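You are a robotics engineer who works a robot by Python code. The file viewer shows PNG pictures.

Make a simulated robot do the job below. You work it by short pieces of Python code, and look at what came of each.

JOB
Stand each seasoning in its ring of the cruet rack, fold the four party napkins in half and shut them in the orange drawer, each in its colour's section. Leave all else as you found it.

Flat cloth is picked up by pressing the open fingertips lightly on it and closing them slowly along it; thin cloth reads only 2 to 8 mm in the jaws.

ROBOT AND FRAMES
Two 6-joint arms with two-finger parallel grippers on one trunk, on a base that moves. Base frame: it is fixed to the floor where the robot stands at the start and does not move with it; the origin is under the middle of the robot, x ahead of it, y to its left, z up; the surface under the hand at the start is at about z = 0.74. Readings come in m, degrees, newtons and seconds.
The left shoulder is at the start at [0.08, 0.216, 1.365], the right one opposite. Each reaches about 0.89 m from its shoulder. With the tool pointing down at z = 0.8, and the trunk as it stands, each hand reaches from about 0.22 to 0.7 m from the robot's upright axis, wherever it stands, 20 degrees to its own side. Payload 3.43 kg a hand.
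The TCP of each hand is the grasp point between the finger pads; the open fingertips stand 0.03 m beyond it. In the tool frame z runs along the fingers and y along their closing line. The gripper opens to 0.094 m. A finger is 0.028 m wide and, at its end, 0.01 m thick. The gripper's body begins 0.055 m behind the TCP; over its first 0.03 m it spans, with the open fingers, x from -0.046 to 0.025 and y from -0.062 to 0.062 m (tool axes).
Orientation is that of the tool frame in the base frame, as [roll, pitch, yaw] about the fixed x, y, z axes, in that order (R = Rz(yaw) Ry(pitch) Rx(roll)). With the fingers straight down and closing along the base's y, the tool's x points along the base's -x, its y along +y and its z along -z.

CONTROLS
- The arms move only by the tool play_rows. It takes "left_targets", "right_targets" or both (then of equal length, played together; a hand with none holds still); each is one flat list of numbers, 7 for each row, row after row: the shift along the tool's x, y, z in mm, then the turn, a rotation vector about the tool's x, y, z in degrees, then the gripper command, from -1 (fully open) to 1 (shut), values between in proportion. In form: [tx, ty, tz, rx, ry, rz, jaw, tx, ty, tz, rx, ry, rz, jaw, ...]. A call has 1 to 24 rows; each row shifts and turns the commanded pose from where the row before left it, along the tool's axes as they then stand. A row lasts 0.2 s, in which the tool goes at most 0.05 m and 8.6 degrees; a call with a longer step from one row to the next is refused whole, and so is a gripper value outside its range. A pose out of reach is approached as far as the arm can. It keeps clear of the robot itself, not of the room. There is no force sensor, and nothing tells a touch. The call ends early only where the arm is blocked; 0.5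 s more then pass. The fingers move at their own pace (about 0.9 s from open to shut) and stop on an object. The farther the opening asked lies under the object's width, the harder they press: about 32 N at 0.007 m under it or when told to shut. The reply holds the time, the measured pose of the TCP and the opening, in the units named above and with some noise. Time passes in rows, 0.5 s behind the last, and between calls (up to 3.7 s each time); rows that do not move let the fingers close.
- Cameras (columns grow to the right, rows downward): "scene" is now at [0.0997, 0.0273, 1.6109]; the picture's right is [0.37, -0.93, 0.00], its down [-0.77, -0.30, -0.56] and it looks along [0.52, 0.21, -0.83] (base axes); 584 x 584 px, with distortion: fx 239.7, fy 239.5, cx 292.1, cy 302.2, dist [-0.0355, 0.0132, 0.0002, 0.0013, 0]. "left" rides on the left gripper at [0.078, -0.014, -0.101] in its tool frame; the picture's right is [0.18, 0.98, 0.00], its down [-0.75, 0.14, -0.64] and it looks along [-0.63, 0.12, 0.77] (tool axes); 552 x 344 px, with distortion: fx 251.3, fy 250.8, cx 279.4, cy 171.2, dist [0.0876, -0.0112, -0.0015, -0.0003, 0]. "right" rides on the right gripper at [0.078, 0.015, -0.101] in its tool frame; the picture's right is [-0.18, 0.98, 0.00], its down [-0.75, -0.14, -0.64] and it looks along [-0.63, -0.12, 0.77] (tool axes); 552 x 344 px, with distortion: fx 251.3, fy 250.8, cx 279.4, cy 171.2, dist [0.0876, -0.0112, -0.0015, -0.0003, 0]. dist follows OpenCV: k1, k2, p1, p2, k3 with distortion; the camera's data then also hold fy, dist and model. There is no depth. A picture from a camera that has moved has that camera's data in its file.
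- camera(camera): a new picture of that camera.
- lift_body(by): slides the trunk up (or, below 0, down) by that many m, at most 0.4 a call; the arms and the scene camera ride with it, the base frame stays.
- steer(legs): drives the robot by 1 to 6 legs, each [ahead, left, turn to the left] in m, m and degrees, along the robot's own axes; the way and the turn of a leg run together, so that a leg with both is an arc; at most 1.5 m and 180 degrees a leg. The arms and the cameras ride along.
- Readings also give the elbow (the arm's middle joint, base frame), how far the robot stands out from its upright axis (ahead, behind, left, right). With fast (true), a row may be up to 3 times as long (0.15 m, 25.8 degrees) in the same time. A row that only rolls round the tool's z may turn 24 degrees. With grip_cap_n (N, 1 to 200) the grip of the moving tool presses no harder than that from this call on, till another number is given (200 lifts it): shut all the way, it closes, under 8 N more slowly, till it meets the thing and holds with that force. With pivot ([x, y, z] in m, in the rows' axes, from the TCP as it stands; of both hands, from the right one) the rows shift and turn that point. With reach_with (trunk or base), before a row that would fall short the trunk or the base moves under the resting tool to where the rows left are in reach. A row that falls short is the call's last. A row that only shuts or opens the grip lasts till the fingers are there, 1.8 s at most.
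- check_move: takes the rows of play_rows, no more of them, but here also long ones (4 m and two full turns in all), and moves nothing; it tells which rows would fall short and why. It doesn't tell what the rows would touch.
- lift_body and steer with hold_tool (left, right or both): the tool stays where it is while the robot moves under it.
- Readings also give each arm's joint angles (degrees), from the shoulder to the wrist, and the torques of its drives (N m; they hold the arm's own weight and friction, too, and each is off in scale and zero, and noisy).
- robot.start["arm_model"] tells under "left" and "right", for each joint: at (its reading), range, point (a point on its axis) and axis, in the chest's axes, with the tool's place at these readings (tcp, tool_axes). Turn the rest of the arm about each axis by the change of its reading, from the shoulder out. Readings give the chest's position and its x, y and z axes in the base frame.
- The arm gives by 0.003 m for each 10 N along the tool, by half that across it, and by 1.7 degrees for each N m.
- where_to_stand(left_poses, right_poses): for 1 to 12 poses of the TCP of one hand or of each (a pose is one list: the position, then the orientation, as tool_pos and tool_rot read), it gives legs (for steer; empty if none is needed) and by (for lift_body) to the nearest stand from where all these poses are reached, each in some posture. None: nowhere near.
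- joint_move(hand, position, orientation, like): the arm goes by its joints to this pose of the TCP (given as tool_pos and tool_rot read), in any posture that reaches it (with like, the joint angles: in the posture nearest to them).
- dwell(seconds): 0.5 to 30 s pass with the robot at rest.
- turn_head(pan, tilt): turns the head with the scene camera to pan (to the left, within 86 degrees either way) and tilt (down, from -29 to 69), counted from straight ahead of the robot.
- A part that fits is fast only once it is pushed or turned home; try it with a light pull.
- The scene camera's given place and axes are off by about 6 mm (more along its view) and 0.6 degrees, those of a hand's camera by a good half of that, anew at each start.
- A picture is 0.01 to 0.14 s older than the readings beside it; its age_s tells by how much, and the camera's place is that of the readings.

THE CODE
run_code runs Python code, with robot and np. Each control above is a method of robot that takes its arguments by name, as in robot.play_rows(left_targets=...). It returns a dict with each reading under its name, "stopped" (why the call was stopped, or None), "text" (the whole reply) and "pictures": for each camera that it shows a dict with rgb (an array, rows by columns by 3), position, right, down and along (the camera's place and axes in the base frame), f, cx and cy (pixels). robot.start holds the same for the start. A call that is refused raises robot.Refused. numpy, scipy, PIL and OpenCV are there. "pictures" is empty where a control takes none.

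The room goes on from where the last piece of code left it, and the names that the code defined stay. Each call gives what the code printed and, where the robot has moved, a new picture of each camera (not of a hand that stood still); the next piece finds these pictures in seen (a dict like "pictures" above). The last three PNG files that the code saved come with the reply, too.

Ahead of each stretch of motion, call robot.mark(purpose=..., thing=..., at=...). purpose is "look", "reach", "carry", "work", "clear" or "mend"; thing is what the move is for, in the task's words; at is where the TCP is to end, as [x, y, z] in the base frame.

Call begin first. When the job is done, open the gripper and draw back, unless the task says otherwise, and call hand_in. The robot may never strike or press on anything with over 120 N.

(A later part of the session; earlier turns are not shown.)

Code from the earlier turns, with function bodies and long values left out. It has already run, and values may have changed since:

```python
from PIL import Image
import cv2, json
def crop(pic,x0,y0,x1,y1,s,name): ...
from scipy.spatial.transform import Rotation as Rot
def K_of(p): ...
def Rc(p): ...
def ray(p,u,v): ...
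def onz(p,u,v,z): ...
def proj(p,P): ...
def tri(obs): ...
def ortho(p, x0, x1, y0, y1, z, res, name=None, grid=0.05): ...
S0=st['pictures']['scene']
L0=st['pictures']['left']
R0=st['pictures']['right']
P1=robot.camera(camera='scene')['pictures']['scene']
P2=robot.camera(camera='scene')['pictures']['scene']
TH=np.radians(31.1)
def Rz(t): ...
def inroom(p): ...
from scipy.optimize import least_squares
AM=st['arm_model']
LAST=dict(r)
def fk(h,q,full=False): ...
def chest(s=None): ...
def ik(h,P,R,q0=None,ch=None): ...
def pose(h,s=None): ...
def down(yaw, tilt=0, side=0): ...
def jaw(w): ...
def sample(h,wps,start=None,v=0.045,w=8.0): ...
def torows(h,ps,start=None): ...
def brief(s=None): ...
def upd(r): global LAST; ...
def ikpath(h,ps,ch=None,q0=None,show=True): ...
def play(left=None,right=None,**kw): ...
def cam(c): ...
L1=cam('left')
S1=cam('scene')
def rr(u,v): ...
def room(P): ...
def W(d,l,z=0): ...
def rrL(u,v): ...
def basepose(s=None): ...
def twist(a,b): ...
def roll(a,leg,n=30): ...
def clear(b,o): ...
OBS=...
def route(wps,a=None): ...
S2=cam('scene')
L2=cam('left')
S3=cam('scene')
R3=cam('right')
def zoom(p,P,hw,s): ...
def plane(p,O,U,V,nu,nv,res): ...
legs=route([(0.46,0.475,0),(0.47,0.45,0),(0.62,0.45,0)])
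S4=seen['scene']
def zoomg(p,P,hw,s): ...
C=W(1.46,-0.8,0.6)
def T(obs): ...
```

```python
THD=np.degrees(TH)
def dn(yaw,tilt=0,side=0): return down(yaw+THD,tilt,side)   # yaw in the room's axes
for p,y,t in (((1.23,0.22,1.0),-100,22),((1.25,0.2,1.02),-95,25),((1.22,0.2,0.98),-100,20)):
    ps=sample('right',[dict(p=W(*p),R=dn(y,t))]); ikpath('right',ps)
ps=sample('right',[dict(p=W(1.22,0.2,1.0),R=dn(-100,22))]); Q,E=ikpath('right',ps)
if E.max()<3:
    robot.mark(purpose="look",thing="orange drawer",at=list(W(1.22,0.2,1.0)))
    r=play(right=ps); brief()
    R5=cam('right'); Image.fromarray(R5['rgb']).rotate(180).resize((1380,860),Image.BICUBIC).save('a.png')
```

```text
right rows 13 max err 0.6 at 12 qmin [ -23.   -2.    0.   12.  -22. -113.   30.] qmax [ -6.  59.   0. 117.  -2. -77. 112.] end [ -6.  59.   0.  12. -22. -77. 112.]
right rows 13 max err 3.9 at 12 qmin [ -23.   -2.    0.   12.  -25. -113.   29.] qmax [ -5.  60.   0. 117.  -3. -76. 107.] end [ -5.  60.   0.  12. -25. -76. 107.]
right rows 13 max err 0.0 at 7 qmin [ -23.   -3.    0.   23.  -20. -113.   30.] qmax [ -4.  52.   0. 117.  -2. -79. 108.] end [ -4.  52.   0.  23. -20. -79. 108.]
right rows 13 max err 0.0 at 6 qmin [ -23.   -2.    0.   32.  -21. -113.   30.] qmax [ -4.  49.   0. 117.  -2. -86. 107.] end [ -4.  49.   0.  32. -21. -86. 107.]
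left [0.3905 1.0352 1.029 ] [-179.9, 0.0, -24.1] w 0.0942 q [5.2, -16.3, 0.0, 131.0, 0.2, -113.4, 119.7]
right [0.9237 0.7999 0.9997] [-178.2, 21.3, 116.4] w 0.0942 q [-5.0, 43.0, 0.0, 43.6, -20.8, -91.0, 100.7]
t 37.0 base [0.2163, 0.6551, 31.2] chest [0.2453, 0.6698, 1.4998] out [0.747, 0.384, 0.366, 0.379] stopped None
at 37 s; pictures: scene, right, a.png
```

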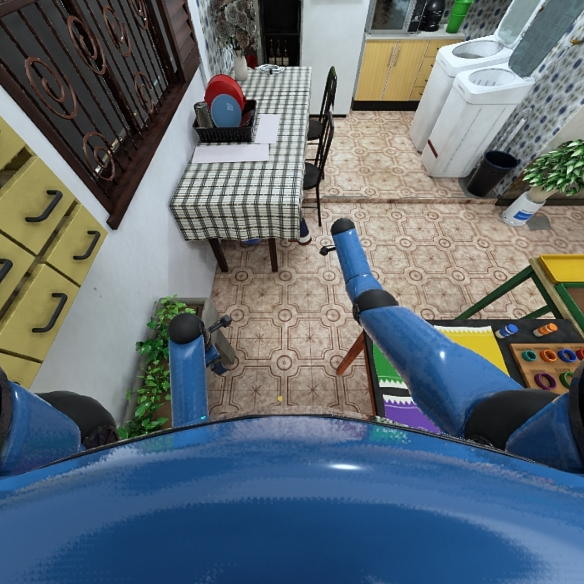

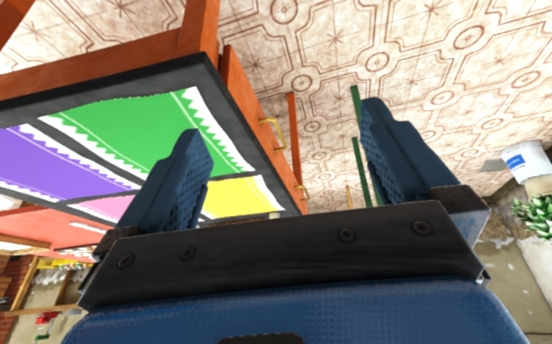

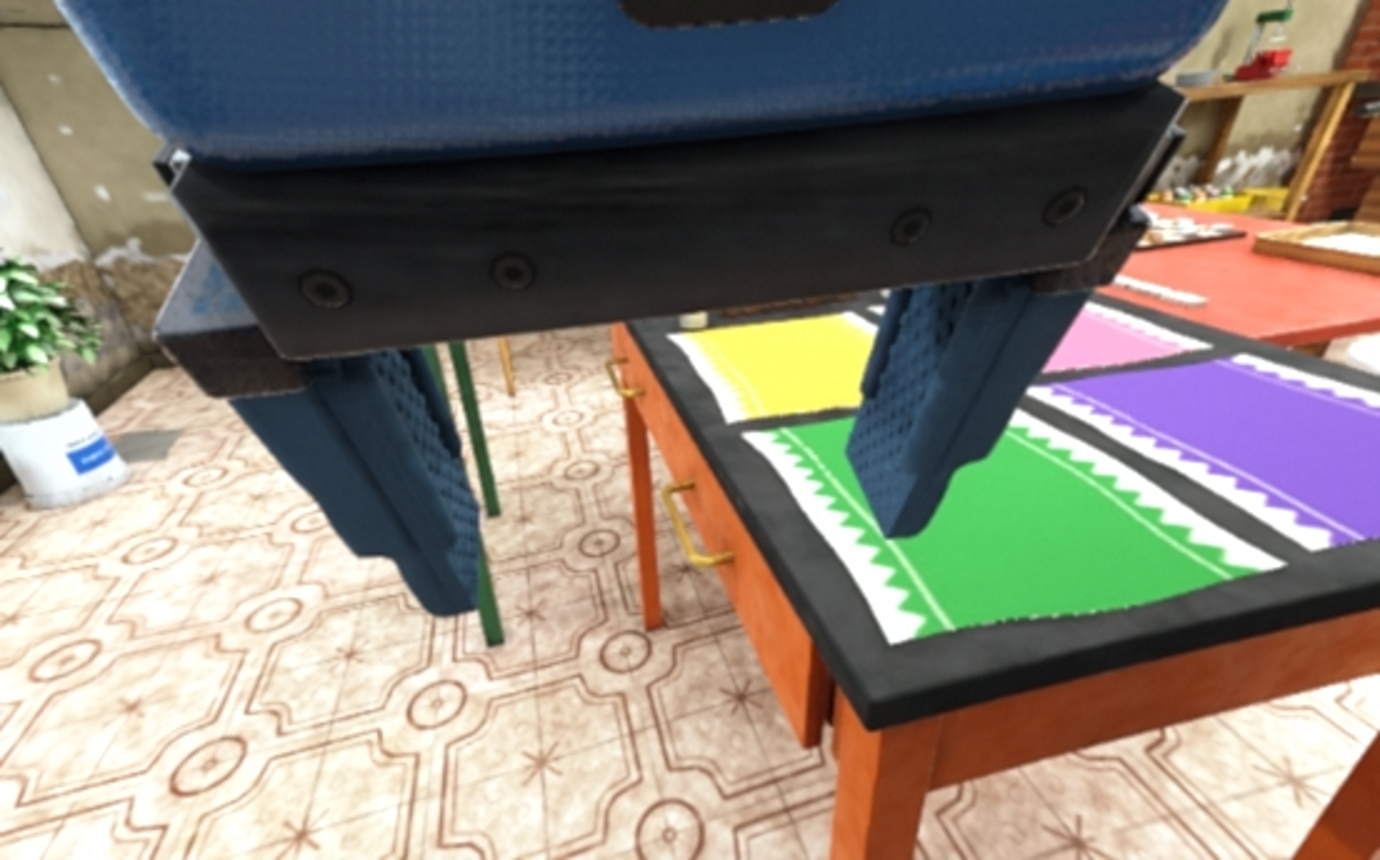

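```python
print(r['text'])
print('cam',R5['position'],'expected from reading',pose('right')[0]+pose('right')[1]@np.array([0.078,0.015,-0.101]),'from target',W(1.22,0.2,1.0)+dn(-100,22)@np.array([0.078,0.015,-0.101]))
print(seen['right']['position'])
a=plane(inroom(R5),[1.085,0.2,0.82],[0,-1,0],[0,0,-1],1050,250,0.001)
b=ortho(inroom(R5),0.9,1.25,-0.85,0.2,0.72,0.001)
Image.fromarray(np.vstack([a,b[:,:1050]])).save('a.png')
Image.fromarray(R5['rgb']).crop((190,20,330,230)).rotate(180).resize((840,1260),Image.BICUBIC).save('b.png')
```

```text
t: 37.0
left_tool_pos: [0.3905, 1.0352, 1.029]
left_tool_rot: [-179.9, 0.0, -24.1]
left_gripper_width: 0.0942
left_joint angles: [5.2, -16.3, 0.0, 131.0, 0.2, -113.4, 119.7]
left_joint torques: [-0.11, 3.89, -0.41, 6.86, 0.04, -0.01, -0.02]
left_elbow: [0.1217, 0.8402, 1.1459]
right_tool_pos: [0.9237, 0.7999, 0.9997]
right_tool_rot: [-178.2, 21.3, 116.4]
right_gripper_width: 0.0942
right_joint angles: [-5.0, 43.0, 0.0, 43.6, -20.8, -91.0, 100.7]
right_joint torques: [-0.44, 21.75, -0.58, 6.32, -0.39, -0.01, -0.02]
right_elbow: [0.6222, 0.6726, 1.2627]
right hand out of reach, approached as far as the arm can: row 13 (row 13: the arm is stretched; short by 0.018 m and 5.0 degrees)
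right joints allow a turn about the tool's z of: [60.0, -280.0]
trunk travel left (down, up): [-0.836, 0.004]
robot x, y, heading: [0.2163, 0.6551, 31.2]
stands out: [0.747, 0.384, 0.366, 0.379]
chest position: [0.2453, 0.6698, 1.4998]
chest axes: [[0.8566, 0.5155, -0.0214], [-0.5156, 0.8568, 0.0001], [0.0184, 0.0109, 0.9998]]
head pan, tilt: [0.0, 60.0]
cam [0.8906 0.9063 1.0649] expected from reading [0.8914294  0.90576262 1.06498181] from target [0.91567781 0.90959409 1.06442626]
[0.8906 0.9063 1.0649]
at 37 s; pictures: a.png, b.png
```

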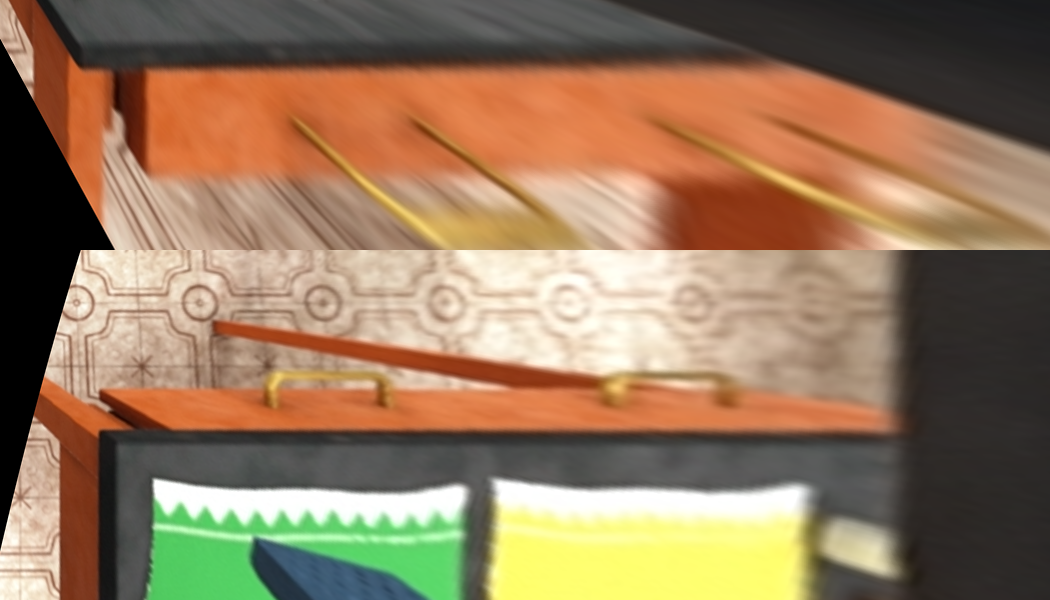

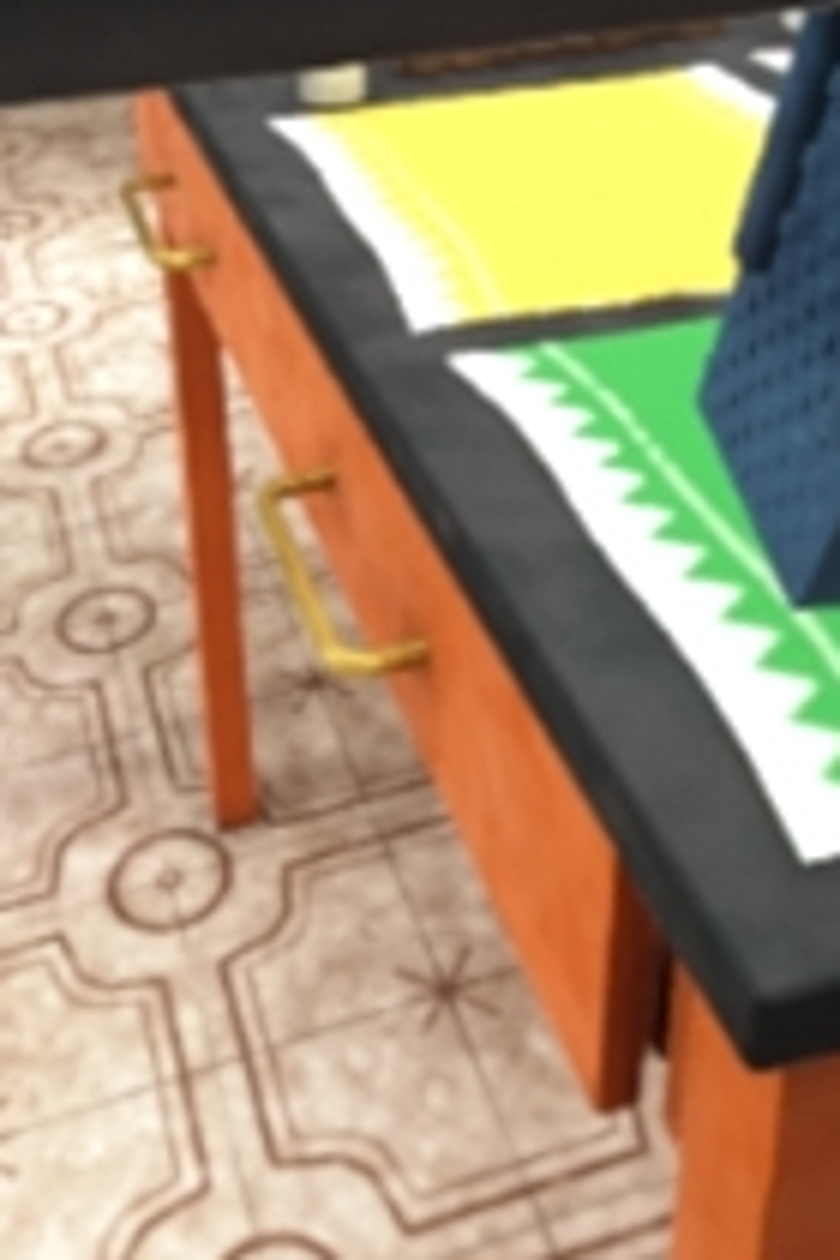

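```python
import datetime
from scipy import ndimage as ndi
def tilepts(p,dr,lr,res=0.004,thr=0.55):
    q=inroom(p); 
    nv=int((dr[1]-dr[0])/res);nu=int((lr[1]-lr[0])/res)
    im=plane(q,[dr[1],lr[1],0],[0,-1,0],[-1,0,0],nu,nv,res); g=cv2.cvtColor(im,cv2.COLOR_RGB2GRAY).astype(np.float32)
    n=int(0.075/res); yy,xx=np.mgrid[-n:n+1,-n:n+1]*res; rad=np.hypot(xx,yy)
    t=(-np.exp(-((rad-0.054)/0.006)**2)).astype(np.float32)
    m=cv2.matchTemplate(g,t,cv2.TM_CCOEFF_NORMED); mx=(m==ndi.maximum_filter(m,25))&(m>thr); out=[]
    for i,j in zip(*np.nonzero(mx)):
        if i<1 or j<1 or i>m.shape[0]-2 or j>m.shape[1]-2: continue
        di=.5*(m[i-1,j]-m[i+1,j])/(m[i-1,j]-2*m[i,j]+m[i+1,j]); dj=.5*(m[i,j-1]-m[i,j+1])/(m[i,j-1]-2*m[i,j]+m[i,j+1])
        d=dr[1]-(i+di+n)*res; l=lr[1]-(j+dj+n)*res
        gi=(d-0.335)/0.39; gj=(l-0.51)/0.39
        if abs(gi-round(gi))<.2 and abs(gj-round(gj))<.2: out.append((int(round(gi)),int(round(gj)),d,l,*proj(q,[d,l,0])[0],m[i,j]))
    return out
L4=seen.get('left') if 'left' in seen else None
PICS=dict(S0=S0,S1=S1,S2=S2,S3=S3,S4=S4,P1=P1,P2=P2,L0=L0,L1=L1,L2=L2,R0=R0,R3=R3,R5=R5)
TP={k:tilepts(p,(-1.3,2.8),(-2.4,1.2)) for k,p in PICS.items()}
for k,v in TP.items(): print(k,len(v),[(a,b,round(d,3),round(l,3)) for a,b,d,l,*_ in v][:12])
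```

```text
S0 12 [(6, -3, np.float64(2.634), np.float64(-0.654)), (5, -2, np.float64(2.251), np.float64(-0.272)), (5, -3, np.float64(2.25), np.float64(-0.657)), (5, -4, np.float64(2.252), np.float64(-1.041)), (5, 0, np.float64(2.249), np.float64(0.499)), (5, -1, np.float64(2.249), np.float64(0.114)), (4, 1, np.float64(1.863), np.float64(0.884)), (3, 0, np.float64(1.478), np.float64(0.496)), (3, 1, np.float64(1.477), np.float64(0.881)), (2, 0, np.float64(1.1), np.float64(0.497)), (1, -2, np.float64(0.725), np.float64(-0.287)), (0, -2, np.float64(0.33), np.float64(-0.292))]
S1 14 [(6, -3, np.float64(2.643), np.float64(-0.655)), (6, -4, np.float64(2.642), np.float64(-1.04)), (6, -2, np.float64(2.64), np.float64(-0.271)), (5, -4, np.float64(2.259), np.float64(-1.044)), (5, 0, np.float64(2.255), np.float64(0.501)), (5, -1, np.float64(2.255), np.float64(0.115)), (5, -2, np.float64(2.255), np.float64(-0.271)), (5, -3, np.float64(2.257), np.float64(-0.658)), (4, 1, np.float64(1.869), np.float64(0.887)), (3, 1, np.float64(1.48), np.float64(0.885)), (3, 0, np.float64(1.482), np.float64(0.498)), (2, 0, np.float64(1.101), np.float64(0.498))]
S2 15 [(6, -2, np.float64(2.643), np.float64(-0.262)), (6, -4, np.float64(2.642), np.float64(-1.029)), (6, -3, np.float64(2.642), np.float64(-0.645)), (5, -1, np.float64(2.259), np.float64(0.123)), (5, -2, np.float64(2.259), np.float64(-0.263)), (5, -3, np.float64(2.259), np.float64(-0.649)), (5, -4, np.float64(2.259), np.float64(-1.033)), (5, 0, np.float64(2.257), np.float64(0.509)), (4, 1, np.float64(1.872), np.float64(0.895)), (4, 0, np.float64(1.872), np.float64(0.507)), (4, -1, np.float64(1.873), np.float64(0.124)), (3, 1, np.float64(1.483), np.float64(0.892))]
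S3 19 [(6, -2, np.float64(2.658), np.float64(-0.256)), (6, -4, np.float64(2.661), np.float64(-1.025)), (6, -3, np.float64(2.658), np.float64(-0.64)), (5, -1, np.float64(2.276), np.float64(0.127)), (5, -2, np.float64(2.275), np.float64(-0.258)), (5, -4, np.float64(2.276), np.float64(-1.028)), (5, -5, np.float64(2.276), np.float64(-1.414)), (5, -6, np.float64(2.275), np.float64(-1.799)), (5, -7, np.float64(2.278), np.float64(-2.178)), (5, -3, np.float64(2.274), np.float64(-0.644)), (4, -4, np.float64(1.891), np.float64(-1.031)), (4, 1, np.float64(1.886), np.float64(0.9))]
S4 17 [(6, -2, np.float64(2.659), np.float64(-0.258)), (6, -4, np.float64(2.661), np.float64(-1.026)), (6, -3, np.float64(2.658), np.float64(-0.641)), (5, -1, np.float64(2.276), np.float64(0.126)), (5, -2, np.float64(2.275), np.float64(-0.259)), (5, -4, np.float64(2.276), np.float64(-1.03)), (5, -5, np.float64(2.277), np.float64(-1.415)), (5, -6, np.float64(2.275), np.float64(-1.8)), (5, -7, np.float64(2.278), np.float64(-2.18)), (5, -3, np.float64(2.274), np.float64(-0.646)), (4, -3, np.float64(1.89), np.float64(-0.647)), (4, -4, np.float64(1.892), np.float64(-1.032))]
P1 6 [(6, -2, np.float64(2.637), np.float64(-0.275)), (5, -1, np.float64(2.251), np.float64(0.111)), (5, -2, np.float64(2.252), np.float64(-0.276)), (5, 0, np.float64(2.246), np.float64(0.497)), (4, 1, np.float64(1.86), np.float64(0.883)), (4, 0, np.float64(1.861), np.float64(0.495))]
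P2 2 [(0, -7, np.float64(0.341), np.float64(-2.293)), (-1, -7, np.float64(-0.057), np.float64(-2.295))]
L0 2 [(4, 1, np.float64(1.849), np.float64(0.846)), (3, 1, np.float64(1.47), np.float64(0.844))]
L1 3 [(0, 1, np.float64(0.33), np.float64(0.899)), (0, 0, np.float64(0.33), np.float64(0.501)), (-1, 1, np.float64(-0.068), np.float64(0.899))]
L2 4 [(0, 1, np.float64(0.33), np.float64(0.901)), (-1, 1, np.float64(-0.068), np.float64(0.902)), (-2, 0, np.float64(-0.465), np.float64(0.503)), (-3, 0, np.float64(-0.864), np.float64(0.505))]
R0 1 [(1, -2, np.float64(0.717), np.float64(-0.298))]
R3 8 [(5, -5, np.float64(2.249), np.float64(-1.398)), (5, -6, np.float64(2.248), np.float64(-1.778)), (4, -1, np.float64(1.873), np.float64(0.115)), (4, -4, np.float64(1.873), np.float64(-1.019)), (4, -5, np.float64(1.872), np.float64(-1.397)), (3, 0, np.float64(1.493), np.float64(0.493)), (3, -1, np.float64(1.493), np.float64(0.116)), (2, 0, np.float64(1.118), np.float64(0.493))]
R5 8 [(5, -4, np.float64(2.259), np.float64(-1.025)), (5, -5, np.float64(2.259), np.float64(-1.401)), (5, -6, np.float64(2.257), np.float64(-1.776)), (4, -3, np.float64(1.883), np.float64(-0.648)), (4, -4, np.float64(1.884), np.float64(-1.023)), (3, -3, np.float64(1.506), np.float64(-0.647)), (2, -4, np.float64(1.128), np.float64(-1.038)), (2, -6, np.float64(1.126), np.float64(-1.801))]
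at 37 s; pictures: none, as the robot has not moved
```

```python
def corr(p,x):
    q=dict(p); R=Rc(p); U,_,Vt=np.linalg.svd(R); R=U@Vt
    q['position']=np.array(p['position'])+R@x[:3]; R2=R@Rot.from_rotvec(x[3:6]).as_matrix()
    q['right'],q['down'],q['along']=R2[:,0],R2[:,1],R2[:,2]; return q
def refine(p,u,v,win=3):
    g=cv2.cvtColor(np.ascontiguousarray(p['rgb']),cv2.COLOR_RGB2GRAY)
    c=cv2.cornerSubPix(g,np.array([[[u,v]]],np.float32),(win,win),(-1,-1),(3,30,.01))[0,0]; return c
R1=None
# napkin corners, first guess from the first scene picture
NC={k:onz(S0,*uv,0.787) for k,uv in dict(g_fl=(232.5,241),g_fr=(282,236),g_nr=(287.5,273),y_fl=(286.5,235),y_fr=(334,230),y_nl=(293.5,271.5),y_nr=(347,266),p_fl=(297,276),p_fr=(350.5,270),p_nl=(306.5,325),p_nr=(368,316.5),v_fr=(291,277.5),v_nr=(300.3,327.5)).items()}
NC['v_nl']=onz(L1,714/4-.4,40+187/4-.4,0.787)
for k,v in NC.items(): print(k,room(v))
rows=[]
names=['S0','S1','S2','S4','P1','L0','L1','R0','R3','R5']
PO={}
for k,X in NC.items():
    row=[]
    for n in names:
        p=PICS[n]; u,v=proj(p,X)[0]; H,Wd=p['rgb'].shape[:2]
        t=np.zeros((84,84,3),np.uint8)
        if (X-p['position'])@p['along']>0.05 and 8<u<Wd-8 and 8<v<H-8:
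            c=refine(p,u,v,3 if n[0] in 'SP' else 5); PO[(k,n)]=c
            t=cv2.resize(cv2.getRectSubPix(np.ascontiguousarray(p['rgb']),(21,21),(float(c[0]),float(c[1]))),(84,84),interpolation=cv2.INTER_CUBIC); cv2.circle(t,(42,42),2,(255,0,0),-1)
        cv2.putText(t,k+' '+n,(1,10),0,.35,(0,255,255),1); row.append(t)
    rows.append(np.hstack(row))
Image.fromarray(np.vstack(rows)).save('a.png')
```

```text
g_fl [1.0714 0.1129 0.787 ]
g_fr [ 1.0656 -0.1395  0.787 ]
g_nr [ 0.8128 -0.1281  0.787 ]
y_fl [ 1.0693 -0.1635  0.787 ]
y_fr [ 1.0669 -0.4154  0.787 ]
y_nl [ 0.8171 -0.1565  0.787 ]
y_nr [ 0.8092 -0.4071  0.787 ]
p_fl [ 0.7881 -0.1674  0.787 ]
p_fr [ 0.7826 -0.4156  0.787 ]
p_nl [ 0.5358 -0.1592  0.787 ]
p_nr [ 0.5322 -0.4098  0.787 ]
v_fr [ 0.7839 -0.1394  0.787 ]
v_nr [ 0.529  -0.1333  0.787 ]
v_nl [0.5309 0.1138 0.787 ]
at 37 s; pictures: a.png
```

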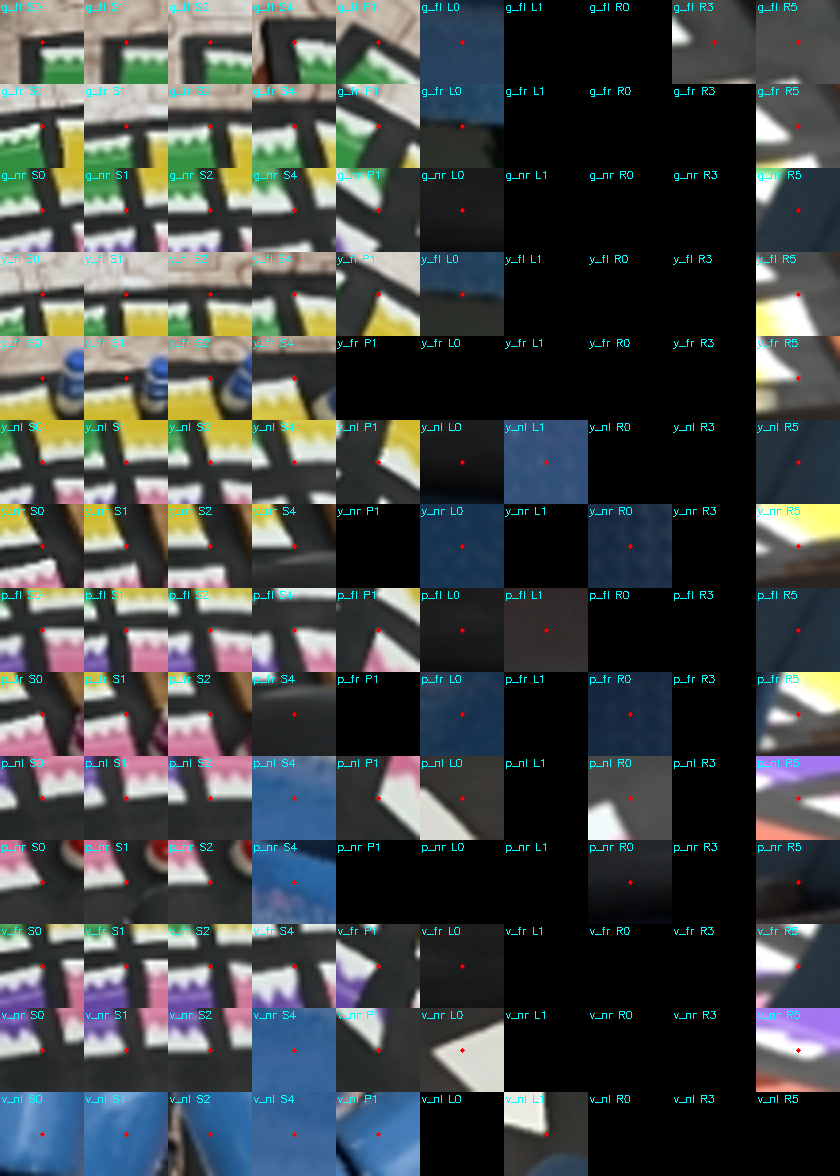

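```python
good={}
for (k,n),c in PO.items():
    if n in('S0','S1','S2','P1') and k not in('v_nl','g_fl'): good[(k,n)]=c
    if n=='S4' and k in('g_fr','g_nr','y_fl','y_fr','y_nl','y_nr','p_fl','v_fr'): good[(k,n)]=c
good[('g_fl','S0')]=PO[('g_fl','S0')]; good[('v_nl','L1')]=PO[('v_nl','L1')]
man={('v_nr','L0'):(103.5,100.5),('p_nl','L0'):(84,113.5),('p_nl','R0'):(509,198.5),('v_nr','R0'):(540,183.5),
 ('g_fl','R3'):rr(1074,409),('g_fl','R5'):rr(892,644),('g_fr','R5'):rr(742,436),('y_fl','R5'):rr(729,422),('y_fr','R5'):rr(668,336),('g_fl','S2'):(317.5,250.5),('g_fl','S4'):(372,326.5),('g_fl','P1'):(449,370)}
tl=[]
for (k,n),uv in man.items():
    c=refine(PICS[n],*uv,3); good[(k,n)]=c
    t=cv2.resize(cv2.getRectSubPix(np.ascontiguousarray(PICS[n]['rgb']),(21,21),(float(c[0]),float(c[1]))),(84,84),interpolation=cv2.INTER_CUBIC); cv2.circle(t,(42,42),2,(255,0,0),-1); tl.append(t)
Image.fromarray(np.hstack(tl)).save('a.png')
keys=list(NC)
ci={'S':0,'P':0,'L':1,'R':2}
def resid(x,ret=False):
    cams=x[:18].reshape(3,6); d0,l0,per,ang,zf,zt=x[18:24]; pts=x[24:].reshape(-1,2); out=[];lab=[]
    cp={n:corr(p,cams[ci[n[0]]]) for n,p in PICS.items()}
    for n,v in TP.items():
        for gi,gj,d,l,u,vv,s in v:
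            if gi in(1,2): continue
            q=Rz(ang)@np.array([gi*per,gj*per,0])+[d0,l0,zf if gi>=3 else 0]
            out+=list(proj(cp[n],W(*q))[0]-[u,vv]); lab.append((n,gi,gj))
    for (k,n),c in good.items():
        out+=list(proj(cp[n],[*pts[keys.index(k)],zt])[0]-c); lab.append((n,k))
    if ret: return np.array(out).reshape(-1,2),lab
    pri=np.array([[.006]*3+[.0105]*3,[.0035]*3+[.006]*3,[.0035]*3+[.006]*3])
    return np.r_[np.array(out)/0.4,(cams/pri).ravel()]
x0=np.r_[np.zeros(18),0.33,0.5,0.398,0,-0.058,0.787,np.array([NC[k][:2] for k in keys]).ravel()]
sol=least_squares(resid,x0,loss='soft_l1',x_scale=0.01)
x=sol.x; CAL=dict(scene=x[:6],left=x[6:12],right=x[12:18])
for k,v in CAL.items(): print(k,np.round(v[:3]*1000,1),np.round(np.degrees(v[3:]),2))
print(np.round(x[18:24],4),np.degrees(x[21])); e,lab=resid(x,True); print('rms',np.sqrt((e**2).mean())); print([(l,np.round(v,1)) for l,v in zip(lab,e) if np.abs(v).max()>1])
cov=np.linalg.inv(sol.jac.T@sol.jac); print('sd',np.round(np.sqrt(np.diag(cov))[:24],4))
for k,p in zip(keys,x[24:].reshape(-1,2)): print(k,room([*p,x[23]]))
```

```text
scene [1.5 5.1 4.4] [0.05 0.34 0.26]
left [ 1.6  0.2 -1.5] [ 0.03  0.01 -0.08]
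right [-0.3 -0.8 -3.8] [ 0.05 -0.03  0.09]
[ 0.3296  0.4998  0.3987 -0.0021 -0.0602  0.7901] -0.11762343584857371
rms 0.3711936954702626
[(('S1', 'g_fr'), array([1., 2.])), (('S0', 'y_fl'), array([-0.2,  1.9])), (('S1', 'y_fl'), array([-1. ,  1.9])), (('S2', 'y_fl'), array([-0.9,  1.3])), (('S0', 'y_fr'), array([0.6, 1.9])), (('S1', 'y_fr'), array([1.1, 1.6])), (('S0', 'y_nr'), array([-0.4, -1.1])), (('S0', 'g_fl'), array([-0.2,  1.5])), (('S2', 'g_fl'), array([ 1., -2.])), (('P1', 'g_fl'), array([-1.6,  1.3]))]
sd [0.0009 0.0017 0.0011 0.0007 0.0007 0.0007 0.0024 0.0016 0.0022 0.0016
 0.0019 0.0018 0.0007 0.0013 0.001  0.0009 0.001  0.0008 0.0009 0.0009
 0.0004 0.0009 0.002  0.0015]
g_fl [1.0644 0.1052 0.7901]
g_fr [ 1.059  -0.1446  0.7901]
g_nr [ 0.8071 -0.1375  0.7901]
y_fl [ 1.0635 -0.1694  0.7901]
y_fr [ 1.0589 -0.4174  0.7901]
y_nl [ 0.8098 -0.1618  0.7901]
y_nr [ 0.8045 -0.4119  0.7901]
p_fl [ 0.7821 -0.1687  0.7901]
p_fr [ 0.7764 -0.4187  0.7901]
p_nl [ 0.5305 -0.1617  0.7901]
p_nr [ 0.5267 -0.4122  0.7901]
v_fr [ 0.7784 -0.1446  0.7901]
v_nr [ 0.5268 -0.1366  0.7901]
v_nl [0.5292 0.1124 0.7901]
at 37 s; pictures: a.png
```

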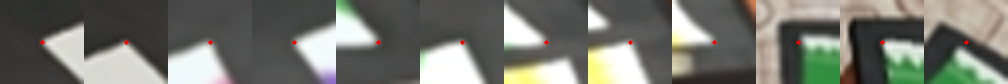

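```python
RAW=dict(PICS)
for n in RAW: PICS[n]=corr(RAW[n],CAL[{'S':'scene','P':'scene','L':'left','R':'right'}[n[0]]])
globals().update(PICS)
def cam(c): return corr(robot.camera(camera=c)['pictures'][c],CAL[c])
T([(S0,188,344.5),(L0,480,28.5),(L1,567/4-.4,40+262/4-.4),(S1,60+717/5-.4,200+753/5-.4),(S3,200+518/6-.4,300+586/6-.4)])
print('table corners',room(onz(L1,888/4-.4,40+283/4-.4,0.789)),room(onz(R5,*rr(868,705),0.789)),room(onz(R3,*rr(1028,388),0.789)))
print('far leg foot',room(onz(R3,*rr(838,738),-0.058)),room(onz(R3,*rr(840,758),-0.058)),room(onz(R3,*rr(862,758),-0.058)))
C=W(0.5,0.09,0.1)
Image.fromarray(np.hstack([zoomg(p,C,30,6) for p in (S0,S1,S2)])).save('a.png')
C=W(0.8,-0.58,0.83)
Image.fromarray(np.vstack([np.hstack([zoomg(p,C,65,5) for p in (S0,S2)]),np.hstack([zoomg(p,C,65,5) for p in (P2,S4)])])).save('b.png')
Image.fromarray(zoomg(R5,W(1.11,-0.05,0.72),70,8)).save('c.png')
```

```text
[0.8447 0.5168 0.1816] [[0.2, -0.5], [1.3, -1.3], [-0.2, -0.8], [-0.1, 0.1], [-0.1, 0.1]]
table corners [0.4709 0.1316 0.789 ] [1.0949 0.1349 0.789 ] [1.0892 0.1216 0.789 ]
far leg foot [ 1.0693  0.1045 -0.058 ] [ 1.0403  0.112  -0.058 ] [ 1.0343  0.076  -0.058 ]
at 37 s; pictures: a.png, b.png, c.png
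```

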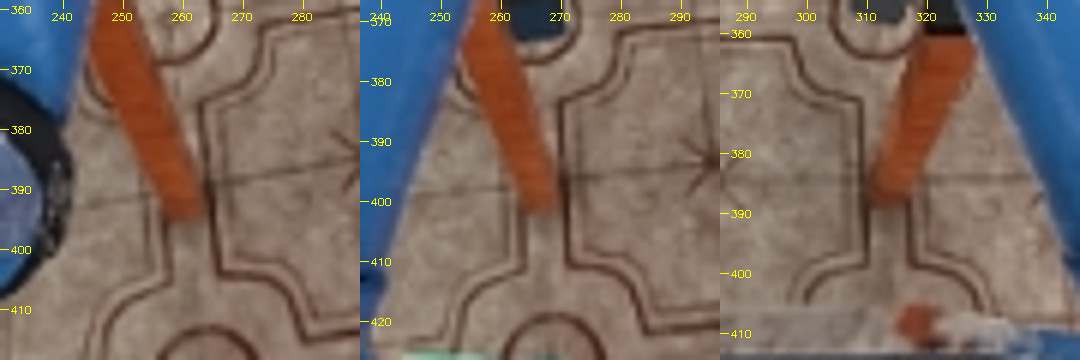

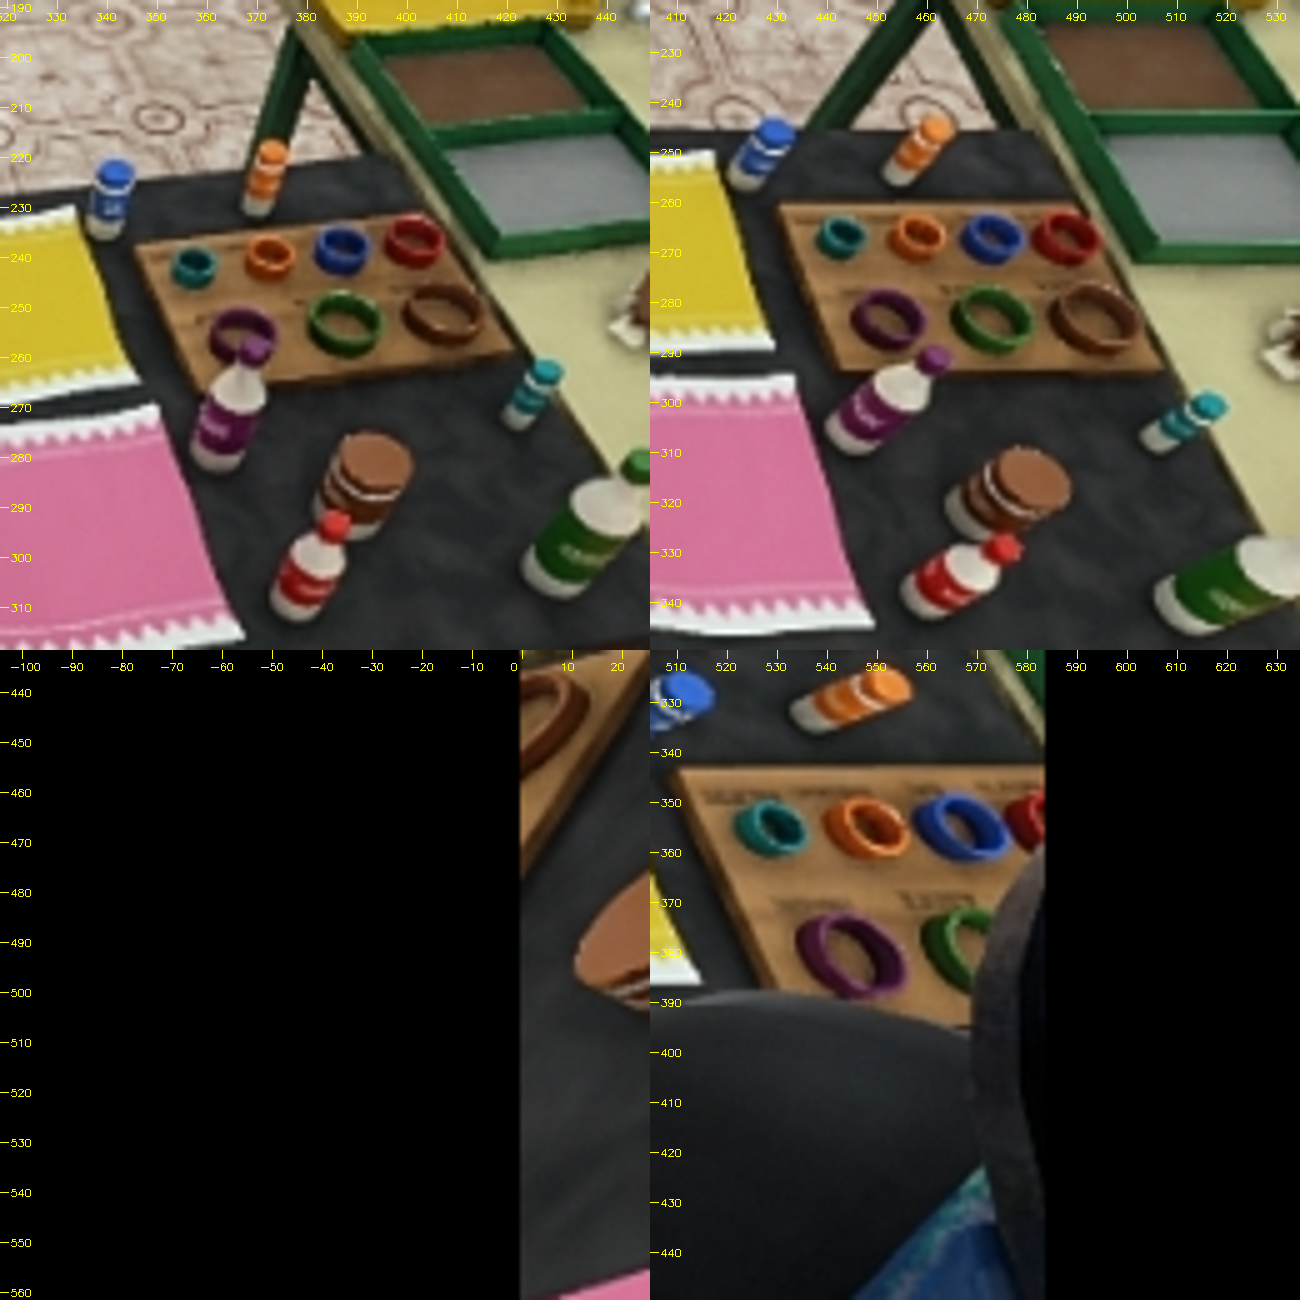

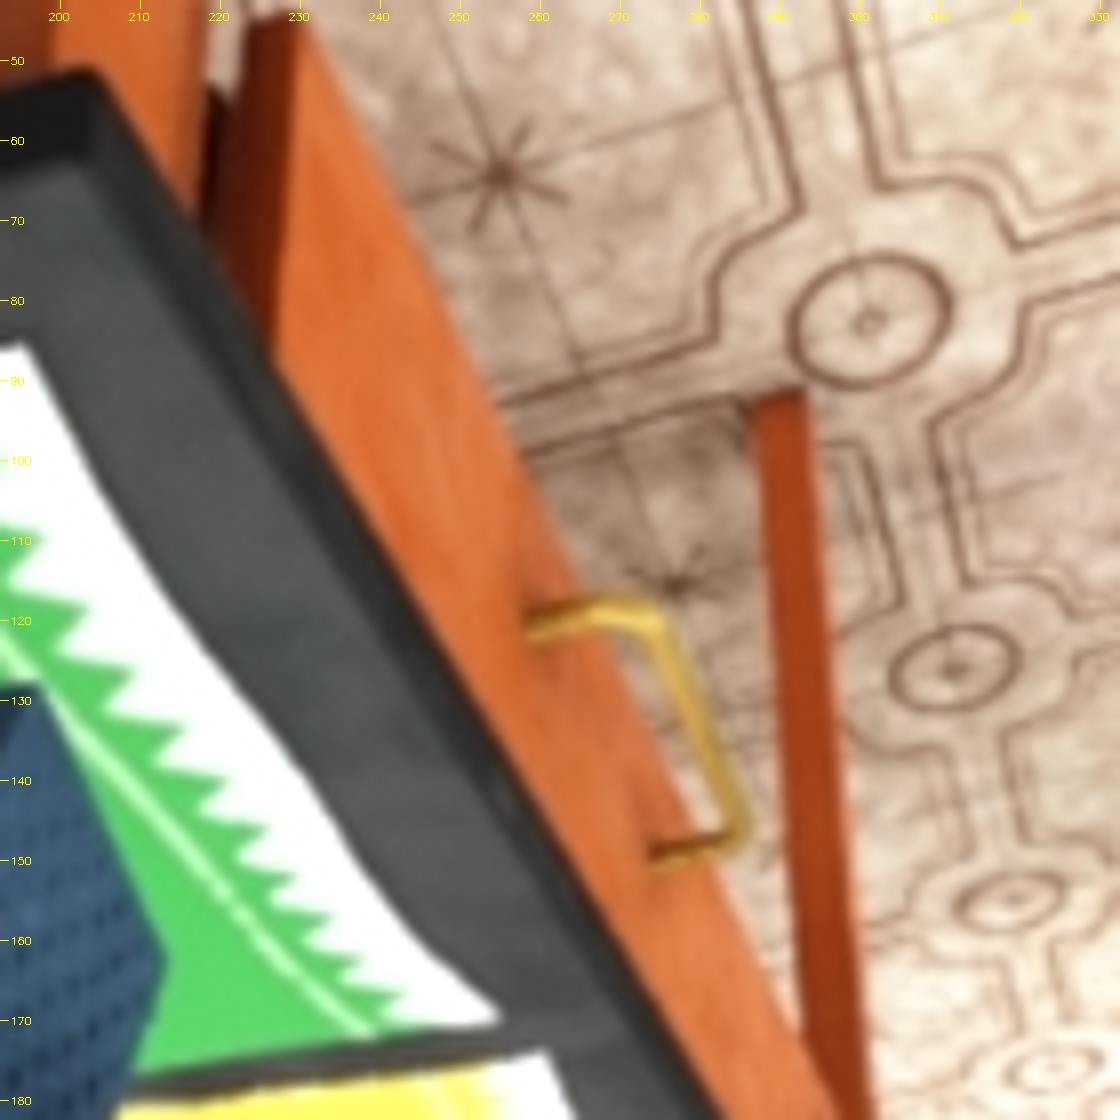

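```python
def ond(p,u,v,d):
    q=inroom(p); r_=ray(q,u,v); return q['position']+r_*(d-q['position'][0])/r_[0]
for d in (1.08,1.085,1.09):
    print(d,[np.round(ond(R5,u,v,d)[1:],3) for u,v in ((258.5,120.5),(274,149.5),(190+140-212/6,229.5-258/6),(190+140-172/6,229.5-181/6),(230,44))])
print('bar',[room(onz(R5,u,v,0.707)) for u,v in ((274.5,121.5),(285,146))])
print('near leg',[room(onz(p,u,v,0)) for p,u,v in ((S0,257.5,396),(S0,263.5,395),(S1,264,402.5),(S1,269.5,402),(S2,310.5,389.5),(S2,316.5,389.5))])
def b1(x,y): return (316+x/5-.4,189+y/5-.4)
u0,v0=(proj(S0,W(0.8,-0.58,0.83))[0]).astype(int)-65; u2,v2=(proj(S2,W(0.8,-0.58,0.83))[0]).astype(int)-65; u4,v4=(proj(S4,W(0.8,-0.58,0.83))[0]).astype(int)-65
f0=lambda x,y:(S0,u0+x/5-.4,v0+y/5-.4); f2=lambda x,y:(S2,u2+(x-650)/5-.4,v2+y/5-.4); f4=lambda x,y:(S4,u4+(x-650)/5-.4,v4+(y-650)/5-.4)
CAP={}
for k,o in dict(blue=[f0(116,171),f2(777,131),f4(690,692)],orange=[f0(274,150),f2(937,128),f4(891,687)],purple=[f0(256,347),f2(936,357)],brown=[f0(377,461),f2(1034,479)],red=[f0(336,523),f2(1005,546)],teal=[f0(548,370),f2(1210,404)],green=[f0(641,463),(S2,542,327.2),(P2,75.5,411.5)]).items():
    print(k,end=' '); CAP[k]=room(T(o))
RING={}
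for k,o in dict(teal=[f0(195,264),f2(845,234),f4(778,828)],orange=[f0(271,254),f2(921,234),f4(876,827)],blue=[f0(343,246),f2(997,234),f4(970,826)],red=[f0(417,236),f2(1072,234)],purple=[f0(245,332),f2(893,315),f4(859,955)],green=[f0(347,317),f2(998,315)],brown=[f0(446,309),f2(1102,314)]).items():
    print('ring',k,end=' '); RING[k]=room(T(o))
```

```text
1.08 [array([-0.107,  0.683]), array([-0.233,  0.683]), array([-0.501,  0.675]), array([-0.629,  0.676]), array([0.047, 0.629])]
1.085 [array([-0.093,  0.696]), array([-0.215,  0.696]), array([-0.474,  0.688]), array([-0.597,  0.689]), array([0.056, 0.643])]
1.09 [array([-0.079,  0.708]), array([-0.197,  0.708]), array([-0.447,  0.701]), array([-0.566,  0.702]), array([0.065, 0.658])]
bar [array([ 1.1213, -0.0944,  0.707 ]), array([ 1.1201, -0.1923,  0.707 ])]
near leg [array([0.4927, 0.1227, 0.    ]), array([0.4923, 0.084 , 0.    ]), array([0.4921, 0.122 , 0.    ]), array([0.4912, 0.084 , 0.    ]), array([0.4931, 0.12  , 0.    ]), array([0.4926, 0.0783, 0.    ])]
blue [ 1.0155 -0.4398  0.8612] [[-0.0, -0.0], [0.0, 0.0], [-0.1, 0.0]]
orange [ 1.0179 -0.6025  0.8636] [[-0.1, 0.0], [0.2, -0.0], [-0.0, -0.0]]
purple [ 0.7136 -0.4542  0.9171] [[-0.1, 0.2], [0.2, -0.2]]
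brown [ 0.6283 -0.542   0.8594] [[-0.0, 0.0], [0.0, -0.0]]
red [ 0.5529 -0.4635  0.8942] [[-0.0, 0.0], [0.0, -0.0]]
teal [ 0.7046 -0.7375  0.8513] [[-0.0, 0.1], [0.1, -0.0]]
green [ 0.5435 -0.692   0.9263] [[0.8, 0.4], [-0.4, -0.1], [-0.7, 0.4]]
ring teal [ 0.9152 -0.4955  0.8234] [[0.1, -0.2], [-0.1, 0.1], [-0.1, 0.0]]
ring orange [ 0.9149 -0.5718  0.8245] [[0.0, -0.1], [0.1, 0.0], [-0.3, 0.1]]
ring blue [ 0.9153 -0.6474  0.8238] [[0.2, -0.2], [-0.2, 0.0], [-0.1, 0.1]]
ring red [ 0.9141 -0.7225  0.8256] [[-0.0, 0.0], [0.0, -0.0]]
ring purple [ 0.8188 -0.5097  0.8234] [[-0.1, -0.0], [-0.0, 0.1], [0.1, -0.1]]
ring green [ 0.8151 -0.6057  0.8297] [[-0.0, 0.1], [0.1, -0.0]]
ring brown [ 0.8175 -0.709   0.8241] [[0.3, -0.4], [-0.4, 0.3]]
at 37 s; pictures: none, as the robot has not moved
```

```python
for h in ('left','right'): AM[h]['range'][3]=[44.0,147.0]
def chest_at(d,l,hd,z,pitch=0):
    A=Rz(TH)@Rot.from_euler('y',pitch,degrees=True).as_matrix()@Rz(np.radians(hd)); return W(d,l,0)+A@np.array([0,0,z]),A
def armpts(h,q,ch):
    P,R,pts=fk(h,q,True); c,A=ch; return [room(c+A@x) for x in (pts[1],pts[3],pts[5],P)]
def tryik(h,p,R,ch,seeds=None):
    best=None
    c,A=ch; pc=A.T@(W(*p)-c); s=np.array(AM[h]['point'][1]); az=np.degrees(np.arctan2(pc[1]-s[1],pc[0]-s[0])); q1=az if h=='left' else -az
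    for q0 in (seeds or [[q1,30,0,80,0,-90,a] for a in (-120,0,120)]):
        q,e=ik(h,W(*p),R,q0,ch)
        if best is None or e<best[1]: best=(q,e)
        if e<0.5: break
    return best
print(room(dn(-90,25,20)[:,2]),room(dn(-90,25,-20)[:,2]))
for stand in ((0.528,0.435,27),(0.538,0.397,27)):
  for z in (1.25,1.18,1.12):
    ch=chest_at(*stand,z,1.2)
    for p,R in (((1.127,-0.125,0.716),dn(-90,25,-20)),((1.245,-0.125,0.716),dn(-90,25,-5)),((1.245,-0.125,0.716),dn(-90,25,10)),((1.41,-0.125,0.716),dn(-90,30,35))):
        q,e=tryik('right',p,R,ch); print(stand,z,p,round(e,1),np.round(q),'elbow',armpts('right',q,ch)[1])
```

```text
[ 0.31   -0.4226 -0.8517] [-0.31   -0.4226 -0.8517]
(0.528, 0.435, 27) 1.25 (1.127, -0.125, 0.716) 6.3 [ 61.  38.   0.  44. -31. -82.  56.] elbow [0.9273 0.138  0.9795]
(0.528, 0.435, 27) 1.25 (1.245, -0.125, 0.716) 40.8 [ 58.  40.   0.  44. -22. -66.  62.] elbow [0.9421 0.1437 0.9885]
(0.528, 0.435, 27) 1.25 (1.245, -0.125, 0.716) 16.6 [ 60.  39.   0.  44. -17. -58.  65.] elbow [0.9333 0.1393 0.9835]
(0.528, 0.435, 27) 1.25 (1.41, -0.125, 0.716) 99.3 [ 55.  39.   0.  44. -13. -33.  77.] elbow [0.9426 0.1578 0.9819]
(0.528, 0.435, 27) 1.18 (1.127, -0.125, 0.716) 0.0 [ 61.  38.   0.  57. -31. -94.  50.] elbow [0.9253 0.1392 0.9085]
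(0.528, 0.435, 27) 1.18 (1.245, -0.125, 0.716) 17.9 [ 58.  46.   0.  44. -23. -77.  60.] elbow [0.9642 0.1331 0.9469]
(0.528, 0.435, 27) 1.18 (1.245, -0.125, 0.716) 0.0 [ 60.  42.   0.  50. -16. -70.  62.] elbow [0.9446 0.1333 0.9277]
(0.528, 0.435, 27) 1.18 (1.41, -0.125, 0.716) 67.2 [ 55.  43.   0.  44. -13. -38.  77.] elbow [0.9605 0.1494 0.9336]
(0.528, 0.435, 27) 1.12 (1.127, -0.125, 0.716) 0.0 [  61.   38.    0.   66.  -32. -103.   44.] elbow [0.9265 0.1376 0.8513]
(0.528, 0.435, 27) 1.12 (1.245, -0.125, 0.716) 3.1 [ 57.  51.   0.  44. -23. -85.  59.] elbow [0.9811 0.1246 0.914 ]
(0.528, 0.435, 27) 1.12 (1.245, -0.125, 0.716) 0.0 [ 60.  42.   0.  61. -15. -80.  59.] elbow [0.9443 0.1327 0.869 ]
(0.528, 0.435, 27) 1.12 (1.41, -0.125, 0.716) 44.5 [ 55.  48.   0.  44. -14. -43.  77.] elbow [0.9765 0.1422 0.8962]
(0.538, 0.397, 27) 1.25 (1.127, -0.125, 0.716) 0.0 [ 58.  33.   0.  52. -31. -88.  57.] elbow [0.9232 0.1232 0.9587]
(0.538, 0.397, 27) 1.25 (1.245, -0.125, 0.716) 22.9 [ 55.  40.   0.  44. -23. -71.  65.] elbow [0.9571 0.1186 0.9863]
(0.538, 0.397, 27) 1.25 (1.245, -0.125, 0.716) 0.0 [ 57.  37.   0.  46. -18. -63.  68.] elbow [0.9441 0.1167 0.9766]
(0.538, 0.397, 27) 1.25 (1.41, -0.125, 0.716) 77.7 [ 53.  38.   0.  44. -16. -34.  81.] elbow [0.9547 0.1316 0.9786]
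(0.538, 0.397, 27) 1.18 (1.127, -0.125, 0.716) 0.0 [ 58.  32.   0.  67. -31. -99.  50.] elbow [0.9166 0.1262 0.8841]
(0.538, 0.397, 27) 1.18 (1.245, -0.125, 0.716) 0.4 [ 55.  46.   0.  44. -24. -82.  63.] elbow [0.9802 0.1087 0.945 ]
(0.538, 0.397, 27) 1.18 (1.245, -0.125, 0.716) 0.0 [ 57.  36.   0.  62. -17. -76.  64.] elbow [0.9355 0.1208 0.8993]
(0.538, 0.397, 27) 1.18 (1.41, -0.125, 0.716) 45.2 [ 52.  43.   0.  44. -17. -40.  81.] elbow [0.9746 0.1241 0.9312]
(0.538, 0.397, 27) 1.12 (1.127, -0.125, 0.716) 0.0 [  58.   33.    0.   75.  -33. -108.   44.] elbow [0.9213 0.1227 0.8294]
(0.538, 0.397, 27) 1.12 (1.245, -0.125, 0.716) 0.0 [ 55.  46.   0.  55. -24. -92.  59.] elbow [0.9781 0.1092 0.8839]
(0.538, 0.397, 27) 1.12 (1.245, -0.125, 0.716) 0.0 [ 57.  37.   0.  71. -16. -85.  61.] elbow [0.9393 0.1179 0.8444]
(0.538, 0.397, 27) 1.12 (1.41, -0.125, 0.716) 22.8 [ 52.  48.   0.  44. -17. -46.  81.] elbow [0.9925 0.1177 0.8953]
at 37 s; pictures: none, as the robot has not moved
```

```python
OBS.update(legN=(0.492,0.122),legN2=(0.532,0.122),legN3=(0.492,0.082),nut=(0.829,0.512),legF=(1.03,0.12),legF2=(1.07,0.12),tub1=(0.61,0.87),tub2=(0.71,0.87))
def route(wps,a=None):
    a=basepose() if a is None else np.array(a,float); legs=[];T_=[]
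    for b in wps:
        l=twist(a,np.array(b,float));legs.append(l);T_.append(roll(a,l));a=np.array(b,float)
    T_=np.vstack(T_); c={k:round(float(min(clear(b,o) for b in T_)),3) for k,o in OBS.items()}; print({k:v for k,v in c.items() if v<0.2},'nut centre %.3f'%np.hypot(T_[:,0]-0.845,T_[:,1]-0.517).min()); return legs
legs=route([(0.518,0.425,27),(0.533,0.399,27)])
robot.mark(purpose="reach",thing="orange drawer",at=list(W(1.17,-0.09,0.82)))
r=upd(robot.steer(legs=legs,hold_tool='right')); brief(); print(basepose(),room(LAST['chest position']),room(np.array(LAST['chest axes'][2])))
```

```text
{'legN': 0.027, 'legN2': 0.024, 'tub1': 0.108, 'tub2': 0.129, 'nut': 0.054, 'legN3': 0.067} nut centre 0.328
left [0.2447 1.0459 1.0312] [-179.4, 0.0, -2.4] w 0.0942 q [11.9, -16.4, 0.0, 129.9, 1.8, -112.3, 113.7]
right [0.92   0.8002 0.9962] [-177.7, 21.7, 116.5] w 0.0942 q [16.0, 25.8, 0.0, 74.1, -23.0, -103.7, 96.3]
t 51.6 base [0.2215, 0.6332, 52.8] chest [0.2747, 0.6322, 1.4998] out [0.648, 0.408, 0.359, 0.503] stopped stopped in leg 1: the robot was blocked; the commanded pose is now the measured one
[ 0.5167  0.4278 21.7   ] [0.5618 0.3994 1.4998] [ 0.0283 -0.0206  0.9994]
at 52 s; pictures: scene, right, left
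```

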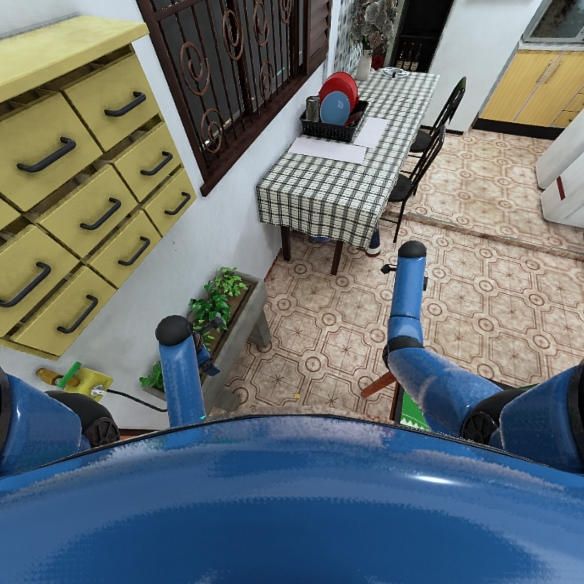

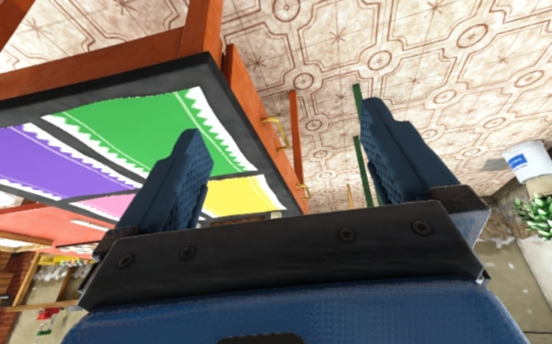

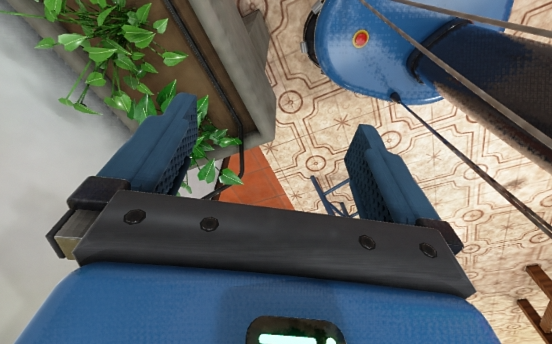

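```python
print(r['text'])
R6=cam('right');L6=cam('left');S6=cam('scene')
a=ortho(inroom(R5),0.45,1.2,-0.45,0.2,0.79,0.001); b=ortho(inroom(R6),0.45,1.2,-0.45,0.2,0.79,0.001)
Image.fromarray(np.hstack([a,b])).save('a.png')
Image.fromarray(L6['rgb']).rotate(180).resize((1380,860),Image.BICUBIC).save('b.png')
print(room(onz(R5,*refine(R5,*rr(892,644)),0.79)),room(onz(R6,*refine(R6,*proj(R6,W(1.0644,0.1052,0.79))[0],4),0.79)))
```

```text
t: 51.6
left_tool_pos: [0.2447, 1.0459, 1.0312]
left_tool_rot: [-179.4, 0.0, -2.4]
left_gripper_width: 0.0942
left_joint angles: [11.9, -16.4, 0.0, 129.9, 1.8, -112.3, 113.7]
left_joint torques: [-0.45, 3.26, -0.39, 6.82, -0.04, -0.08, 0.02]
left_elbow: [0.0715, 0.7713, 1.1481]
right_tool_pos: [0.92, 0.8002, 0.9962]
right_tool_rot: [-177.7, 21.7, 116.5]
right_gripper_width: 0.0942
right_joint angles: [16.0, 25.8, 0.0, 74.1, -23.0, -103.7, 96.3]
right_joint torques: [-0.54, 16.81, -0.59, 6.24, -0.32, -0.05, -0.04]
right_elbow: [0.5967, 0.6826, 1.195]
trunk travel left (down, up): [-0.836, 0.004]
robot x, y, heading: [0.2215, 0.6332, 52.8]
stands out: [0.648, 0.408, 0.359, 0.503]
chest position: [0.2747, 0.6322, 1.4998]
chest axes: [[0.6048, 0.7961, -0.0187], [-0.7956, 0.6051, 0.0296], [0.0349, -0.003, 0.9994]]
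head pan, tilt: [0.0, 60.0]
stopped in leg 1: the robot was blocked; the commanded pose is now the measured one
[1.0643 0.1051 0.79  ] [1.0649 0.1061 0.79  ]
at 52 s; pictures: a.png, b.png
```

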